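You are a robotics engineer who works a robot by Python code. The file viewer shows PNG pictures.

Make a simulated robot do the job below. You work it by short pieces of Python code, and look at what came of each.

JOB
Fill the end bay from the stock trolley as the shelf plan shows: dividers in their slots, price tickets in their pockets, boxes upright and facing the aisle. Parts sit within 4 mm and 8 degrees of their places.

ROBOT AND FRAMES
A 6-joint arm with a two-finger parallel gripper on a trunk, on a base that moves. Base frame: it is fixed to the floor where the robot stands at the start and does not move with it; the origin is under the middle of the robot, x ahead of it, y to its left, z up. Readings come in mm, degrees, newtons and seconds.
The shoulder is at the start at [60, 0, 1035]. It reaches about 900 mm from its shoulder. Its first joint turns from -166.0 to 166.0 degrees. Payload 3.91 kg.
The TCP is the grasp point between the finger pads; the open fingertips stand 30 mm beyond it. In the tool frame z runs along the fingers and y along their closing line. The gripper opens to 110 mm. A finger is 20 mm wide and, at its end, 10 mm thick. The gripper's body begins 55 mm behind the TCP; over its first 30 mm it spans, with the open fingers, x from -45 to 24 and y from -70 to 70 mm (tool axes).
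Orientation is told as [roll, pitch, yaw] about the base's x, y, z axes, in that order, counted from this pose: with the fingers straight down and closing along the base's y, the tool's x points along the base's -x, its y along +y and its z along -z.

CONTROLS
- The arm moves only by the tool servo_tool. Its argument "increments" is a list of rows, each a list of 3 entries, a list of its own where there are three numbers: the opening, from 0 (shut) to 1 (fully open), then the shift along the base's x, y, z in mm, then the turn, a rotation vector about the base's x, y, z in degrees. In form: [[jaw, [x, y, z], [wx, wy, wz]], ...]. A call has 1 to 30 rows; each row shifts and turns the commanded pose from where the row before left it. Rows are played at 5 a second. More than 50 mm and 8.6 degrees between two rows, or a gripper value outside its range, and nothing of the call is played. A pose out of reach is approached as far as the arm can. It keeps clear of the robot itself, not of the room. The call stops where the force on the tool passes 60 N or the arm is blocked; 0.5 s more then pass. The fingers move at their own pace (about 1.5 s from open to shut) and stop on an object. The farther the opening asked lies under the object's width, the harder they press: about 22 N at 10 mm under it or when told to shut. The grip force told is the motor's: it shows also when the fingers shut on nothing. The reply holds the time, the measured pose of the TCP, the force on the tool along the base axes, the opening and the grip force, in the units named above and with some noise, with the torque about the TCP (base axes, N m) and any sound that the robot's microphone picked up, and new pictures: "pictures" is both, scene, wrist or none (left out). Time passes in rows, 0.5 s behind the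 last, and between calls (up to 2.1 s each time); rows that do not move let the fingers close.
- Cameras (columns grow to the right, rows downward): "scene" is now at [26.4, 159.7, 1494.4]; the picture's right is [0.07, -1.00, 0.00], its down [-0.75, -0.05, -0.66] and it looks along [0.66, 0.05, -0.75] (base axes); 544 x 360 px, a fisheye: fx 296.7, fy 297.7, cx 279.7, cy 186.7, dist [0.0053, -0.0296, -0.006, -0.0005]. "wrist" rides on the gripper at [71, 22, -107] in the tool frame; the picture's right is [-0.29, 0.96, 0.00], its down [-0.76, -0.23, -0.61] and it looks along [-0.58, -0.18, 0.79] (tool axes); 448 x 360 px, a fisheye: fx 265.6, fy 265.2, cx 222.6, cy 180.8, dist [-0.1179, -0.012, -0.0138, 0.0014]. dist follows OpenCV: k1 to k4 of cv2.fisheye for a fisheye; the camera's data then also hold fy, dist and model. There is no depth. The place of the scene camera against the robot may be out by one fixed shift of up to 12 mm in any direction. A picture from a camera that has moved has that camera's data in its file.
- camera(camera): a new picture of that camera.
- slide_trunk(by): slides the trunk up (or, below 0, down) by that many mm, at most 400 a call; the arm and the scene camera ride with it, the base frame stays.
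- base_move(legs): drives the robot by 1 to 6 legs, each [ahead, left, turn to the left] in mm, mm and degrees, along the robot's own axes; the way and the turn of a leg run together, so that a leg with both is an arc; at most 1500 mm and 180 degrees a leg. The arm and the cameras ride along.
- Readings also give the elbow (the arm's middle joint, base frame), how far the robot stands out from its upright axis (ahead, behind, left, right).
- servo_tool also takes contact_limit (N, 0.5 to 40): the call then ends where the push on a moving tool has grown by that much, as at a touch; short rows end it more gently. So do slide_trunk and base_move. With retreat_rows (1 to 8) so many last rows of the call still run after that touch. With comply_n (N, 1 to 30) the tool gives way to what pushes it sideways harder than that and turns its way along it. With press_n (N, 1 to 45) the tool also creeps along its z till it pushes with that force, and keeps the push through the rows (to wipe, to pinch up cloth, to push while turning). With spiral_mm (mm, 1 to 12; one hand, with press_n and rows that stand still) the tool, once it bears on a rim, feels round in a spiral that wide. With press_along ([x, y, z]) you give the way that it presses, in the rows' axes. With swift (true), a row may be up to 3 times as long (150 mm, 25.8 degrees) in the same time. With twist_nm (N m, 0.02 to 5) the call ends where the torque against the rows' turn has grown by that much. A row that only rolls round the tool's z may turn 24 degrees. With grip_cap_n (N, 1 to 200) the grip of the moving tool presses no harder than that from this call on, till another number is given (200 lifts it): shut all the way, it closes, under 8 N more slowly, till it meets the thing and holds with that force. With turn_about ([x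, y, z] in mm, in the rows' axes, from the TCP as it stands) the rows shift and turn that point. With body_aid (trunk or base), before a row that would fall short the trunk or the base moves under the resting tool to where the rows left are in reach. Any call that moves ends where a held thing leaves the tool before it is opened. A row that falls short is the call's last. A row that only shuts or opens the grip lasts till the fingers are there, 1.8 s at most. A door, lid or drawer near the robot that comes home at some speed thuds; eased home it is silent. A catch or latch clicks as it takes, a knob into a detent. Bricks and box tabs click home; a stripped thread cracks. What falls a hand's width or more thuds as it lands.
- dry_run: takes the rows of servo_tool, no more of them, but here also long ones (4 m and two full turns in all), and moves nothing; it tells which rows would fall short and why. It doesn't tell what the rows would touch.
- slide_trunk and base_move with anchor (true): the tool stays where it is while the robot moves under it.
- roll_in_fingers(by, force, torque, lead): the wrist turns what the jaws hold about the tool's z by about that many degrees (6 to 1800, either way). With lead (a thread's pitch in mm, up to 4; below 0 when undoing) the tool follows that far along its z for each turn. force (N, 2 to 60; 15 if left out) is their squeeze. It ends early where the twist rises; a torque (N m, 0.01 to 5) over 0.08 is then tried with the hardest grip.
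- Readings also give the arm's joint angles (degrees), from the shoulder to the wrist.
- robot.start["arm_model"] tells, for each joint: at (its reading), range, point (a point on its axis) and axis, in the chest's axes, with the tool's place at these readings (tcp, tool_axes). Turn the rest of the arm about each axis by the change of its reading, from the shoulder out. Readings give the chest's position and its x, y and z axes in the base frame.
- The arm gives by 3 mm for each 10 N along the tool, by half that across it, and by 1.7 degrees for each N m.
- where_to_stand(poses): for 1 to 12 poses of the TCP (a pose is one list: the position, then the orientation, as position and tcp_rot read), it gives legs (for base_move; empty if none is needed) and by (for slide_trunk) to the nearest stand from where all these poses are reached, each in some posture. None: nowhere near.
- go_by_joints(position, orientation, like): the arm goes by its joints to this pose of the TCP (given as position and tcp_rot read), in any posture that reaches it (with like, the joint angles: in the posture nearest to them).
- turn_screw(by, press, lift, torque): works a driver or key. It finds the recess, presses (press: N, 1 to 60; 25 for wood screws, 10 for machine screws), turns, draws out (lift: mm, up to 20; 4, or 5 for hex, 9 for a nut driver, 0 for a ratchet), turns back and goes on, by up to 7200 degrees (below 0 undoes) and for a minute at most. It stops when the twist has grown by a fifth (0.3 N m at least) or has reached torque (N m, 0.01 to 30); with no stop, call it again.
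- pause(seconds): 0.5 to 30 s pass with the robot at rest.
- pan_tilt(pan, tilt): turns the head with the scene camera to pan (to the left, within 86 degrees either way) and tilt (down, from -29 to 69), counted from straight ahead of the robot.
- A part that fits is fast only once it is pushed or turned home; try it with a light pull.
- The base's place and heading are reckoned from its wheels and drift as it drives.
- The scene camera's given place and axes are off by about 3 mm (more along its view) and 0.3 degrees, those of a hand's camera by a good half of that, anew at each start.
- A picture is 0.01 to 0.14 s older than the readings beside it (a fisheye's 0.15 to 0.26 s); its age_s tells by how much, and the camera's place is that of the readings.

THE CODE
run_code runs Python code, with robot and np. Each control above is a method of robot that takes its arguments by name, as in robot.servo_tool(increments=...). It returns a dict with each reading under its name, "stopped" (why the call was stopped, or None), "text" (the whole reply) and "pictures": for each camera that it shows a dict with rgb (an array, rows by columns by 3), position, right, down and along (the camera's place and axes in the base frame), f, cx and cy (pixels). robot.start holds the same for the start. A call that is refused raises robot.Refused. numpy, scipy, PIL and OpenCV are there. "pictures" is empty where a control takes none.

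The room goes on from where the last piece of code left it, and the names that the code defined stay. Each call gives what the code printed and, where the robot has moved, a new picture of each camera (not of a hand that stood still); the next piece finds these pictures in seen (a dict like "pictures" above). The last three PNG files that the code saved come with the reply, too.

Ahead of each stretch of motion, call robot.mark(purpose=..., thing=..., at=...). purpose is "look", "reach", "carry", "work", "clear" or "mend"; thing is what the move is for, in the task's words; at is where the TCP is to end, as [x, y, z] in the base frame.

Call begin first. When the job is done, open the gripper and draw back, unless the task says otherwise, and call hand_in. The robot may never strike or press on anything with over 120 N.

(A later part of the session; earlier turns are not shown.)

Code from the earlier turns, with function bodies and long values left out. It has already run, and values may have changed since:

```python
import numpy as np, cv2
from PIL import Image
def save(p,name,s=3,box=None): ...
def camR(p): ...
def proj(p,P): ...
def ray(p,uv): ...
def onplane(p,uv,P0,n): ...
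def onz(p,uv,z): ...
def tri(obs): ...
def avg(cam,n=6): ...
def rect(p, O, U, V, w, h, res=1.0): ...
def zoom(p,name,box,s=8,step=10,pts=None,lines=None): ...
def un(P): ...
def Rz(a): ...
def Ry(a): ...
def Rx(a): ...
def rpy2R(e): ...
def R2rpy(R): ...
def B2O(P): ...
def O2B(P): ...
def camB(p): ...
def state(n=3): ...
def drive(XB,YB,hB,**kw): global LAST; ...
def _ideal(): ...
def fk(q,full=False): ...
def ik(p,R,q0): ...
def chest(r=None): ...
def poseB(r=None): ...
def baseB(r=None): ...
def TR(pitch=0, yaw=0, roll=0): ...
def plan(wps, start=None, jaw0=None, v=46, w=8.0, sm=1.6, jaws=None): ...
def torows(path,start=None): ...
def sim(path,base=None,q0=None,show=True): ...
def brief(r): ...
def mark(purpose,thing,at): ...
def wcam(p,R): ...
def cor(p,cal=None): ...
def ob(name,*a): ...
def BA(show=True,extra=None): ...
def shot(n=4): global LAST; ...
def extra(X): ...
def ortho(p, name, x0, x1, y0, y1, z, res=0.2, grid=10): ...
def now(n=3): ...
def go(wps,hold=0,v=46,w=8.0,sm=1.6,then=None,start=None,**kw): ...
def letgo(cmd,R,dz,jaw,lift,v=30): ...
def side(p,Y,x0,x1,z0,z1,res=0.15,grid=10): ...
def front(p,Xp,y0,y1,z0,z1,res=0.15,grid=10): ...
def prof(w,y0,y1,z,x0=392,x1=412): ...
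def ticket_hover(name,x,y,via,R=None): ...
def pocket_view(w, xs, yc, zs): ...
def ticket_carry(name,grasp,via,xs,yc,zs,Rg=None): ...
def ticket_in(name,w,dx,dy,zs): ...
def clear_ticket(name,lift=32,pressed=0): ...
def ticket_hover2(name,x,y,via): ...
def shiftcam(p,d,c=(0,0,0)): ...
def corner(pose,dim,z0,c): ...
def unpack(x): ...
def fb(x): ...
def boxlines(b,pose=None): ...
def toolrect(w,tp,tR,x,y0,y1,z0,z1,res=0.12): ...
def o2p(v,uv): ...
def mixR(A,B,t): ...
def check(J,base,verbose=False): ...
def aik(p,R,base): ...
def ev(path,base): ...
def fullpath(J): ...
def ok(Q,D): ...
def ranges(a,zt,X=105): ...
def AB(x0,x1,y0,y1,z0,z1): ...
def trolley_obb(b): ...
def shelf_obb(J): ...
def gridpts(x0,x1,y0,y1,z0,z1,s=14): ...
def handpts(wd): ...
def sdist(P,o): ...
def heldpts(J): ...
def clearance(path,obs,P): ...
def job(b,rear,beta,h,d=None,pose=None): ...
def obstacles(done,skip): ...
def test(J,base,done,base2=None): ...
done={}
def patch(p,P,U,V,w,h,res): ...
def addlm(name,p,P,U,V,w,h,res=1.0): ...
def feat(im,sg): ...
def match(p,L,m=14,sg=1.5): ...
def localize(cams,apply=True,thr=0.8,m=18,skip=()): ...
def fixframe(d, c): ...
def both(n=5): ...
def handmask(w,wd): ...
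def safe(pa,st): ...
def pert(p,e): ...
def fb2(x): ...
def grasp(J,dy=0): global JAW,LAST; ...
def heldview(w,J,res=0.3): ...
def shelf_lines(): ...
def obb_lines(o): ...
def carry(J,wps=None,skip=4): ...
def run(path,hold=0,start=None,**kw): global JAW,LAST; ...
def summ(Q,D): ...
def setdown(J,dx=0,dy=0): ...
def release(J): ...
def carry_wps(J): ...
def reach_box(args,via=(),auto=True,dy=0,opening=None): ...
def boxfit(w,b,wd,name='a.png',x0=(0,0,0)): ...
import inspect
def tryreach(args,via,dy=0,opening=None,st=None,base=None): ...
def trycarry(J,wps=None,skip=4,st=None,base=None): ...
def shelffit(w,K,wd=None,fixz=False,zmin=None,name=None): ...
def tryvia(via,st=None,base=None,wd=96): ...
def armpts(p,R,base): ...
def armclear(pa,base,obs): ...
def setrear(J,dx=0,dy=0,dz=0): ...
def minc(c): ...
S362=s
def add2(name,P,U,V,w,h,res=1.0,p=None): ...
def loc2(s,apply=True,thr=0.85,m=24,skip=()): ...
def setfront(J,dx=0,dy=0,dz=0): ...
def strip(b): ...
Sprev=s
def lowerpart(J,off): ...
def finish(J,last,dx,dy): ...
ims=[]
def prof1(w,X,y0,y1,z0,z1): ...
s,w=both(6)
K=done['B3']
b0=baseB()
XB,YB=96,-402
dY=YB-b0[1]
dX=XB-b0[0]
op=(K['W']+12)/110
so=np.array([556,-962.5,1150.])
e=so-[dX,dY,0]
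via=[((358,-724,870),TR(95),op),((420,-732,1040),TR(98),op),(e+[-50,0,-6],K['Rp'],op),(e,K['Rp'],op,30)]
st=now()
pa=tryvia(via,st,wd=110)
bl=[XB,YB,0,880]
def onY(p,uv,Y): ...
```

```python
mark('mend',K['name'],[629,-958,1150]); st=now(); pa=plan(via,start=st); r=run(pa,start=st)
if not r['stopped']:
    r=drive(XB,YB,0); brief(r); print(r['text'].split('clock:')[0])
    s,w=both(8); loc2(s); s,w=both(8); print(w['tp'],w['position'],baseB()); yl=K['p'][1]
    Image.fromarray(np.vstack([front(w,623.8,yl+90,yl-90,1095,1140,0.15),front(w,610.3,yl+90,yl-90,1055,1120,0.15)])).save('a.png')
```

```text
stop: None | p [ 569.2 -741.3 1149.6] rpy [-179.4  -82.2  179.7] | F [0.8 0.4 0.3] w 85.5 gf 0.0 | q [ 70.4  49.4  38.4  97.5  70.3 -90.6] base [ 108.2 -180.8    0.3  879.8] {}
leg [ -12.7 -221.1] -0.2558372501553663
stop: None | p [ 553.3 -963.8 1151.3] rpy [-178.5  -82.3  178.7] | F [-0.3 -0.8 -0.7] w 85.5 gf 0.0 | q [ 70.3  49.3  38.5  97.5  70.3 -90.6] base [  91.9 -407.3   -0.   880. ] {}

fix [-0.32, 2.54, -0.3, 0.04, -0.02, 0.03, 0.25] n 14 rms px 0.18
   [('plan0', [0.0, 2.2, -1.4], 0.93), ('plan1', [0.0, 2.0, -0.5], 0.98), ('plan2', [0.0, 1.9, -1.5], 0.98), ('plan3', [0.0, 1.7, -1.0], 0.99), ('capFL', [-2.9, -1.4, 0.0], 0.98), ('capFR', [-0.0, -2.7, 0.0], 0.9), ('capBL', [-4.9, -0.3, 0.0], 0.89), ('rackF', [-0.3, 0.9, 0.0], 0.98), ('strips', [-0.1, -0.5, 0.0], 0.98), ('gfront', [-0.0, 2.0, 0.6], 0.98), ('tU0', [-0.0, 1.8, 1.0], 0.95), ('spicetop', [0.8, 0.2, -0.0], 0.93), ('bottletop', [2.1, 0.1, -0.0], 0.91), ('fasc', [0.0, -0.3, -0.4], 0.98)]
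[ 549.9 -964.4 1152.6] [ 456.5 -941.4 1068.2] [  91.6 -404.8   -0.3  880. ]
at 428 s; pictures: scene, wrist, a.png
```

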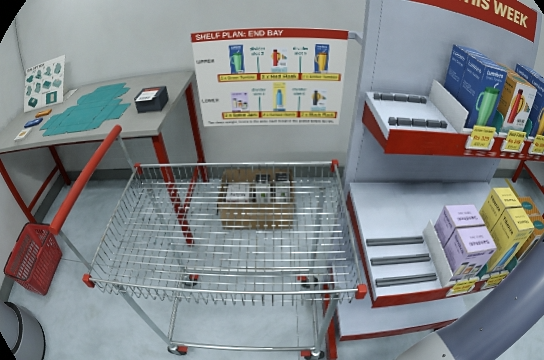

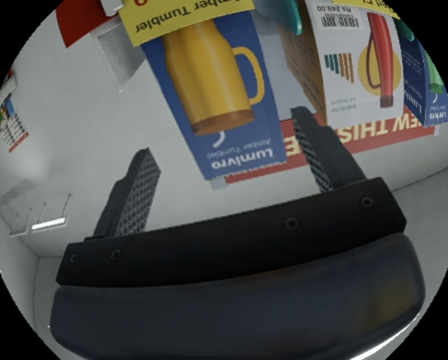

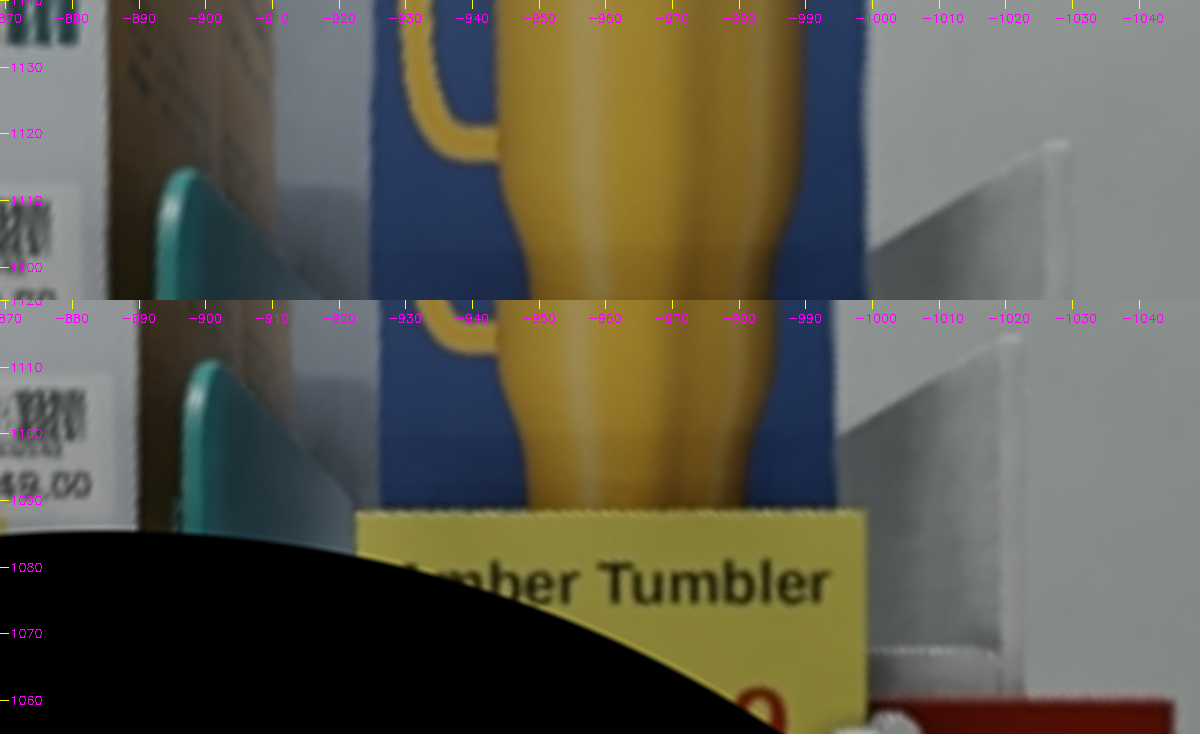

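```python
st=now(8); print(st[0]); R=K['Rp']; gp=np.array([627.3,-961.3,1152.]); mark('mend',K['name'],gp+[0,3.5,0])
pa=plan([(gp-[42,0,0],R,op,20),(gp-[14,0,0],R,op,18),(gp,R,op,10)],start=st,sm=0.8)
if safe(pa,st):
  r=run(pa+[(gp,R,0)]*2,start=st); w=cor(shot(6)); print(w['tp'],r.get('mean force')); yl=K['p'][1]
  Image.fromarray(np.vstack([front(w,w['tp'][0]-5,yl+90,yl-90,1115,1140,0.15),front(w,610.3,yl+90,yl-90,1060,1115,0.15)])).save('b.png')
  if abs(r['grip_width']-73.2)<1.5 and not r['stopped']:
    up=[(gp+[0,0,3],R,0),(gp+[0.3,2,3.5],R,0),(gp+[0.5,3.5,3],R,0)]; dnp=[(gp+[0.5,3.5,z],R,0) for z in (0.5,-2,-4.5)]
    r=run(up,start=(gp,R)); r=run(dnp,start=up[-1][:2],contact_limit=5); w=cor(shot(5)); print(w['tp'])
    K['press']=0 if r['stopped'] else max(0,w['tp'][2]-(gp[2]-4.5)); print(K['press'])
    if abs(w['tp'][2]-gp[2])<3.5:
        release(K); w=cor(shot(8)); print(w['position'])
        Image.fromarray(np.vstack([front(w,623.8,yl+90,yl-90,1095,1140,0.15),front(w,610.3,yl+90,yl-90,1055,1120,0.15)])).save('c.png')
```

```text
[ 549.9 -964.4 1152.6]
stop: None | p [ 629.2 -961.6 1150.1] rpy [ 179.   -81.9 -178.8] | F [0.7 1.3 0.8] w 73.2 gf 21.5 | q [ 63.5  56.1  26.6  95.5  63.5 -85.8] base [  91.6 -404.8   -0.3  880. ] {}
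[ 629.1 -960.9 1149.9] [0.07, 0.62, 0.04]
stop: None | p [ 626.6 -959.8 1151.7] rpy [ 178.6  -81.9 -178.2] | F [ 0.5 -0.8 -1.9] w 73.2 gf 22.0 | q [ 63.4  55.3  27.4  95.3  63.3 -85.6] base [  91.6 -404.8   -0.3  880.7] {}
stop: stopped in row 3: the force on the tool changed by as much as was asked; the commanded pose now lies on the row's line, as far along as the tool got | p [ 627.2 -958.1 1150.1] rpy [ 179.   -82.  -178.8] | F [-0.8  0.1  0.2] w 73.2 gf 21.9 | q [ 63.4  55.2  28.2  95.8  63.3 -86.6] base [  91.6 -404.8   -0.3  880.7] {}
[ 628.4 -957.9 1148.5]
0
stop: None | p [ 577.  -958.8 1148.4] rpy [ 178.7  -81.9 -178.4] | F [ 0.1 -0.4 -0.4] w 86.4 gf 0.0 | q [ 67.9  50.2  37.3  97.7  68.3 -90.4] base [  91.6 -404.8   -0.3  880.7] {}
[ 482.2 -936.  1065.4]
at 436 s; pictures: scene, wrist, b.png, a.png, c.png
```

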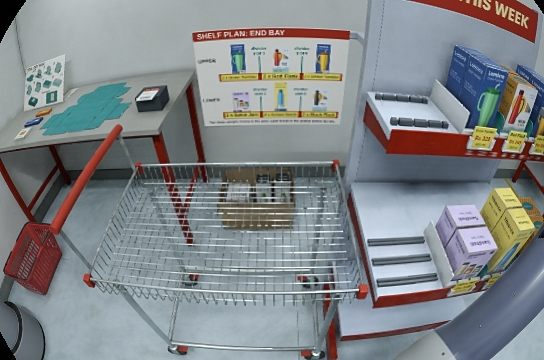

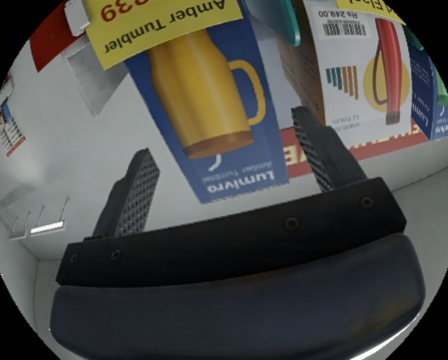

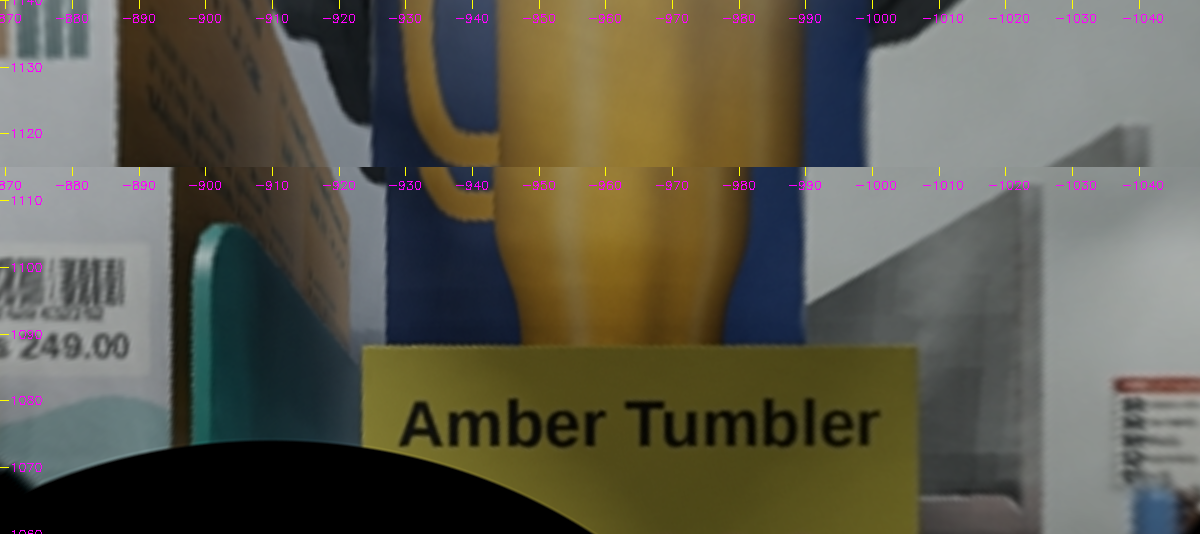

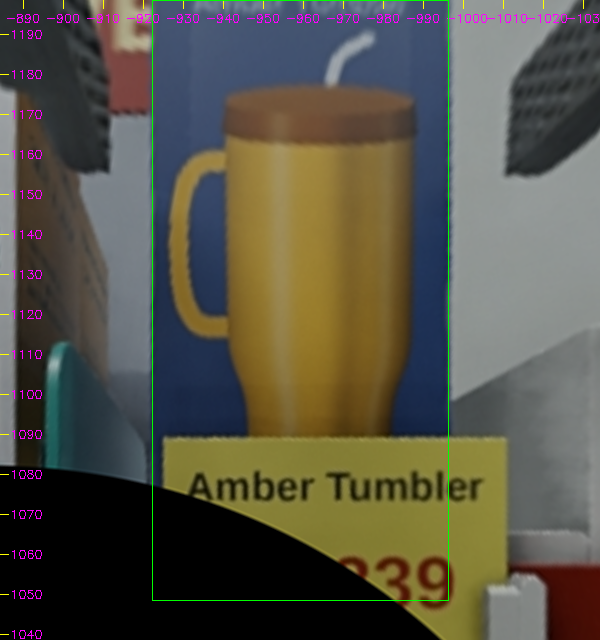

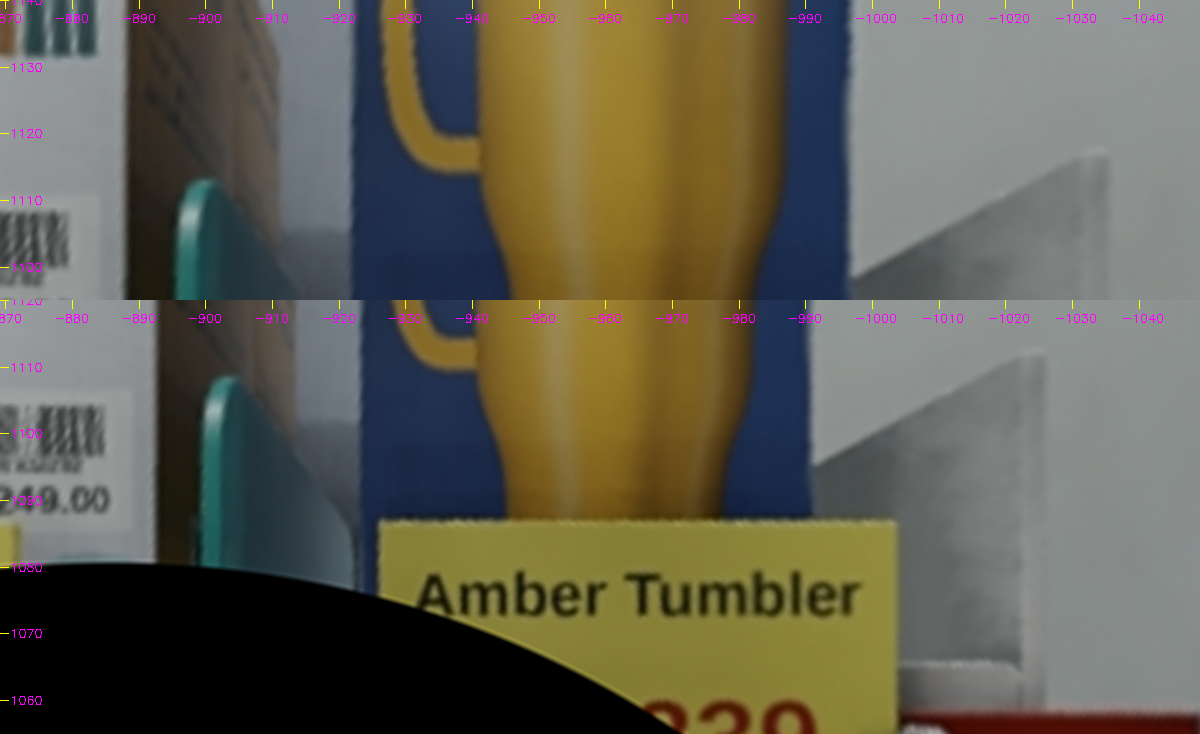

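```python
st=now(); end=np.array([430,-850,1120.]); via=[((525,-955,1148),TR(94),0.9,36),(end,TR(76),1.0,36)]
pa=tryvia(via,st,wd=110); ac=armclear(pa,baseB(),obstacles(done,None)); print(ac)
if safe(pa,st):
    mark('clear','end bay',end); r=run(pa,start=st)
    mark('look','end bay',end); LAST=robot.pan_tilt(pan=-38,tilt=36)
    s,w=both(8)
    zoom(s,'a.png',(150,40,450,330),4,step=20,lines=[])
    zoom(s,'b.png',(150,40,450,330),4,step=20,lines=sum([obb_lines(shelf_obb(K)) for K in done.values()],[]))
    zoom(w,'c.png',(0,0,448,250),3,step=20,lines=[])
```

```text
8 D 536..640 J2min 24 J4max 71 J5 97 J6 69..79 J7 92 step 7 {}
{}
stop: None | p [ 430.2 -850.  1119. ] rpy [ -0.9 -76.    0.9] | F [-0.4  0.3  0.5] w 107.5 gf 0.0 | q [ 79.3  24.2  70.1  76.6  79.  -92.1] base [  91.6 -404.8   -0.3  879.6] {}
at 440 s; pictures: scene, wrist, a.png, b.png, c.png
```

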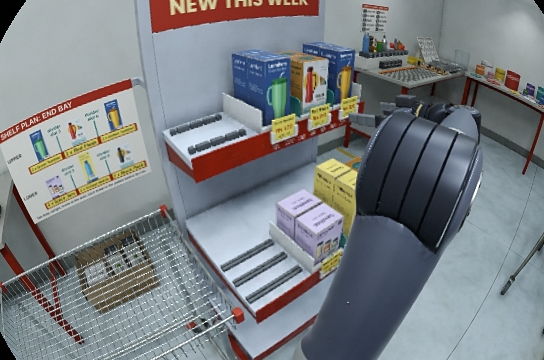

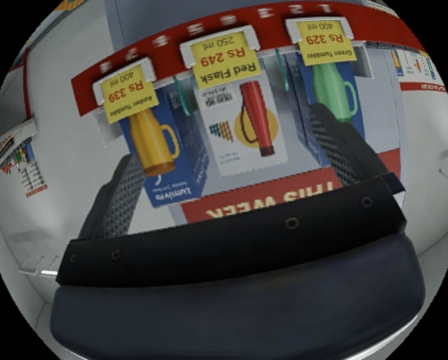

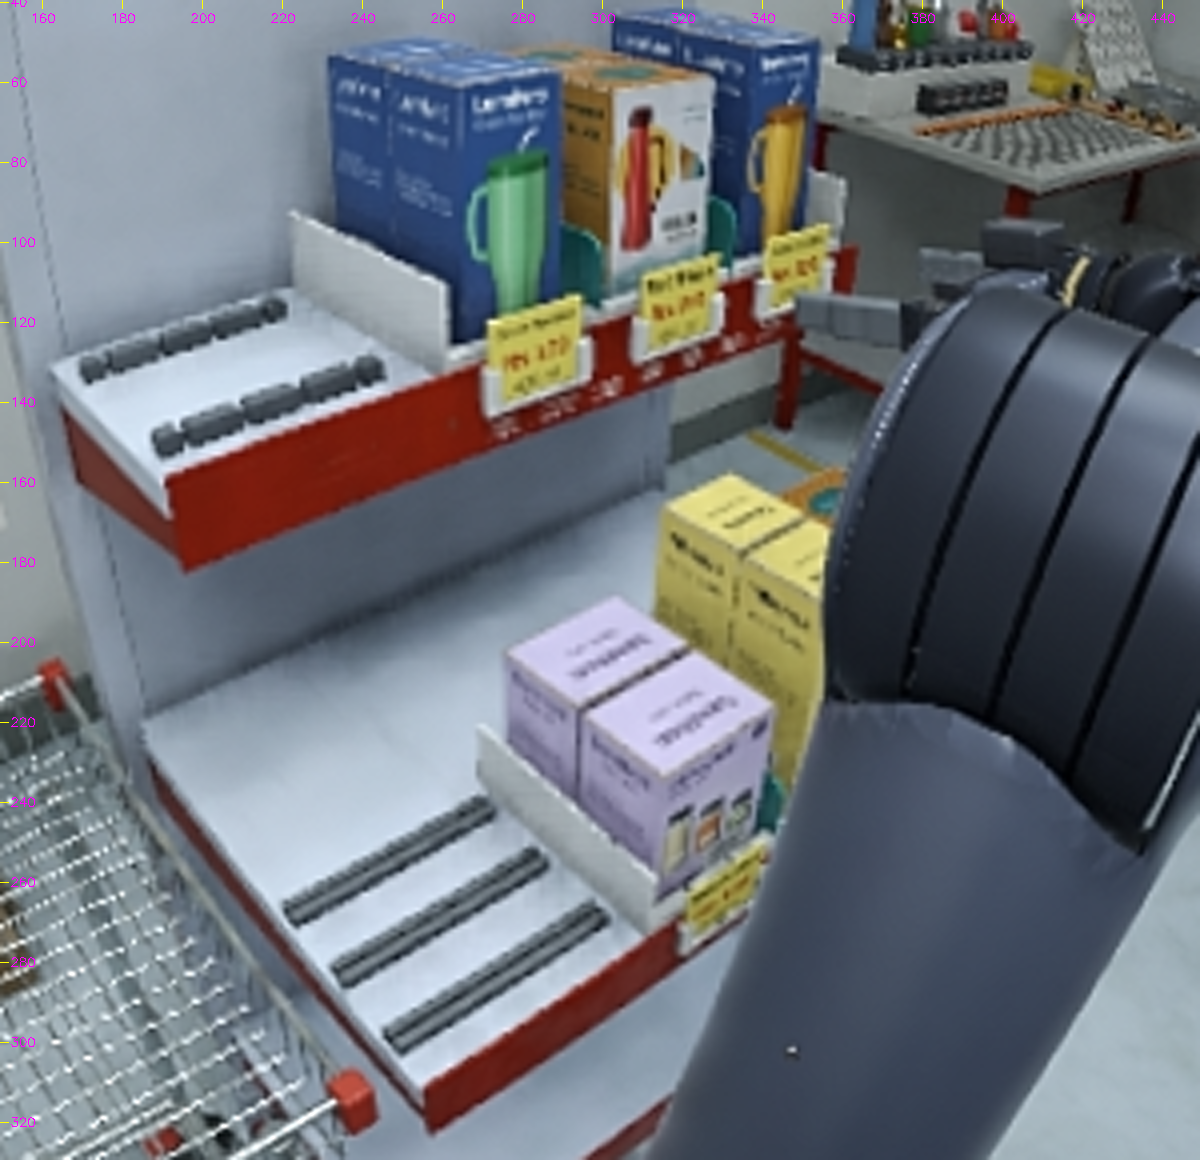

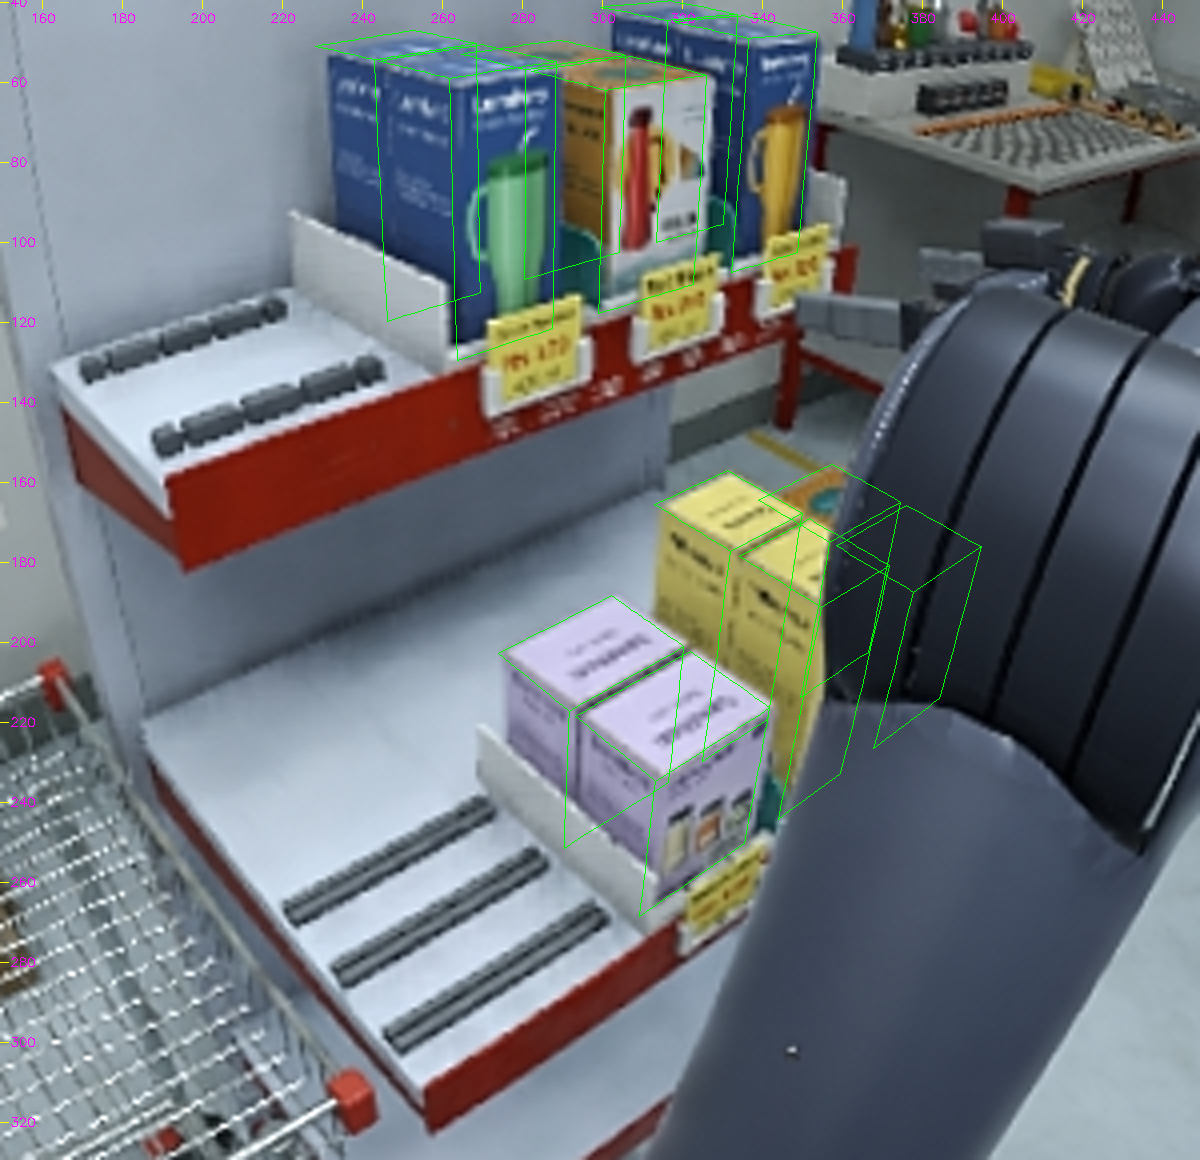

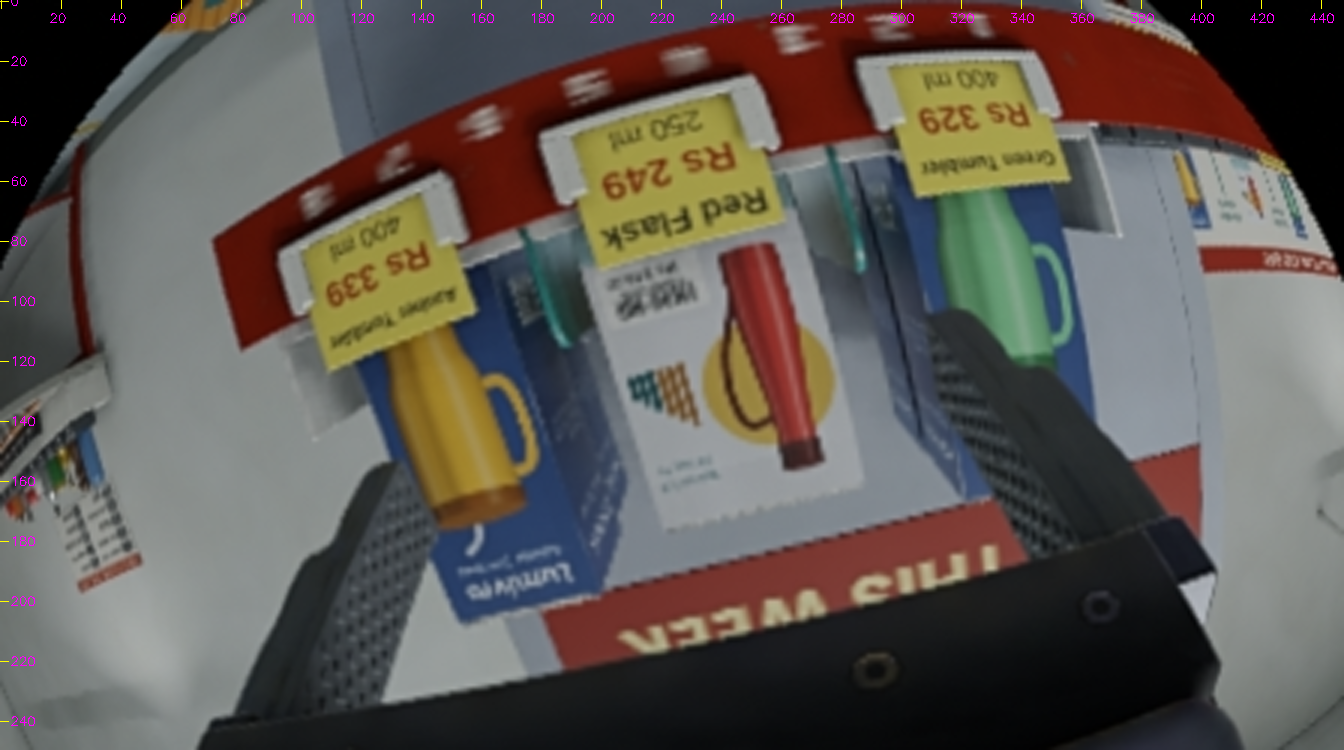

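```python
Image.fromarray(front(w,603,-620,-1060,990,1230,0.35)).save('a.png')
Image.fromarray(np.vstack([front(done[b]['wr'],401,done[b]['p'][1]+150,done[b]['p'][1]-150,705,800,0.28) for b in ('B4','B1','B2')])).save('b.png')
print(LAST['grip_width'],LAST['contact_force'])
```

```text
107.5 [-0.9, 0.2, 0.1]
at 440 s; pictures: a.png, b.png
```

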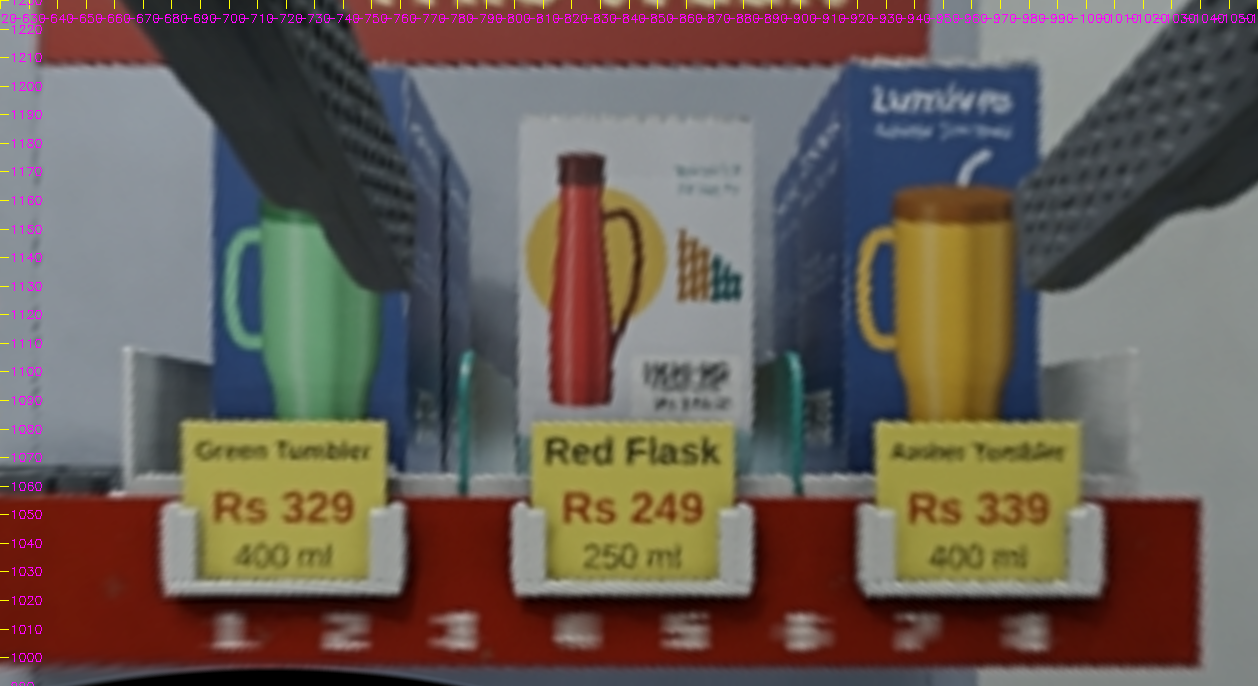

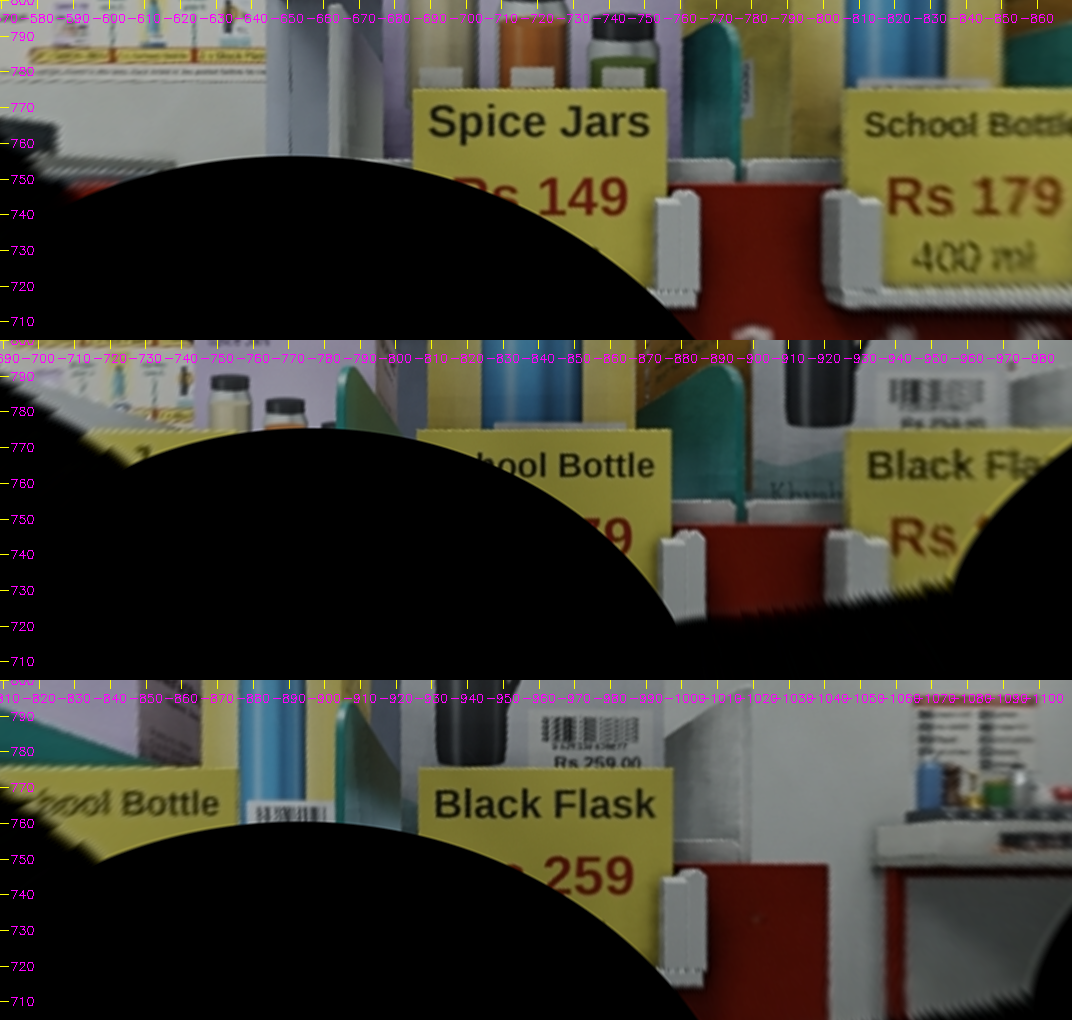

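Request:
hand_in()

```text
Handed in.
```

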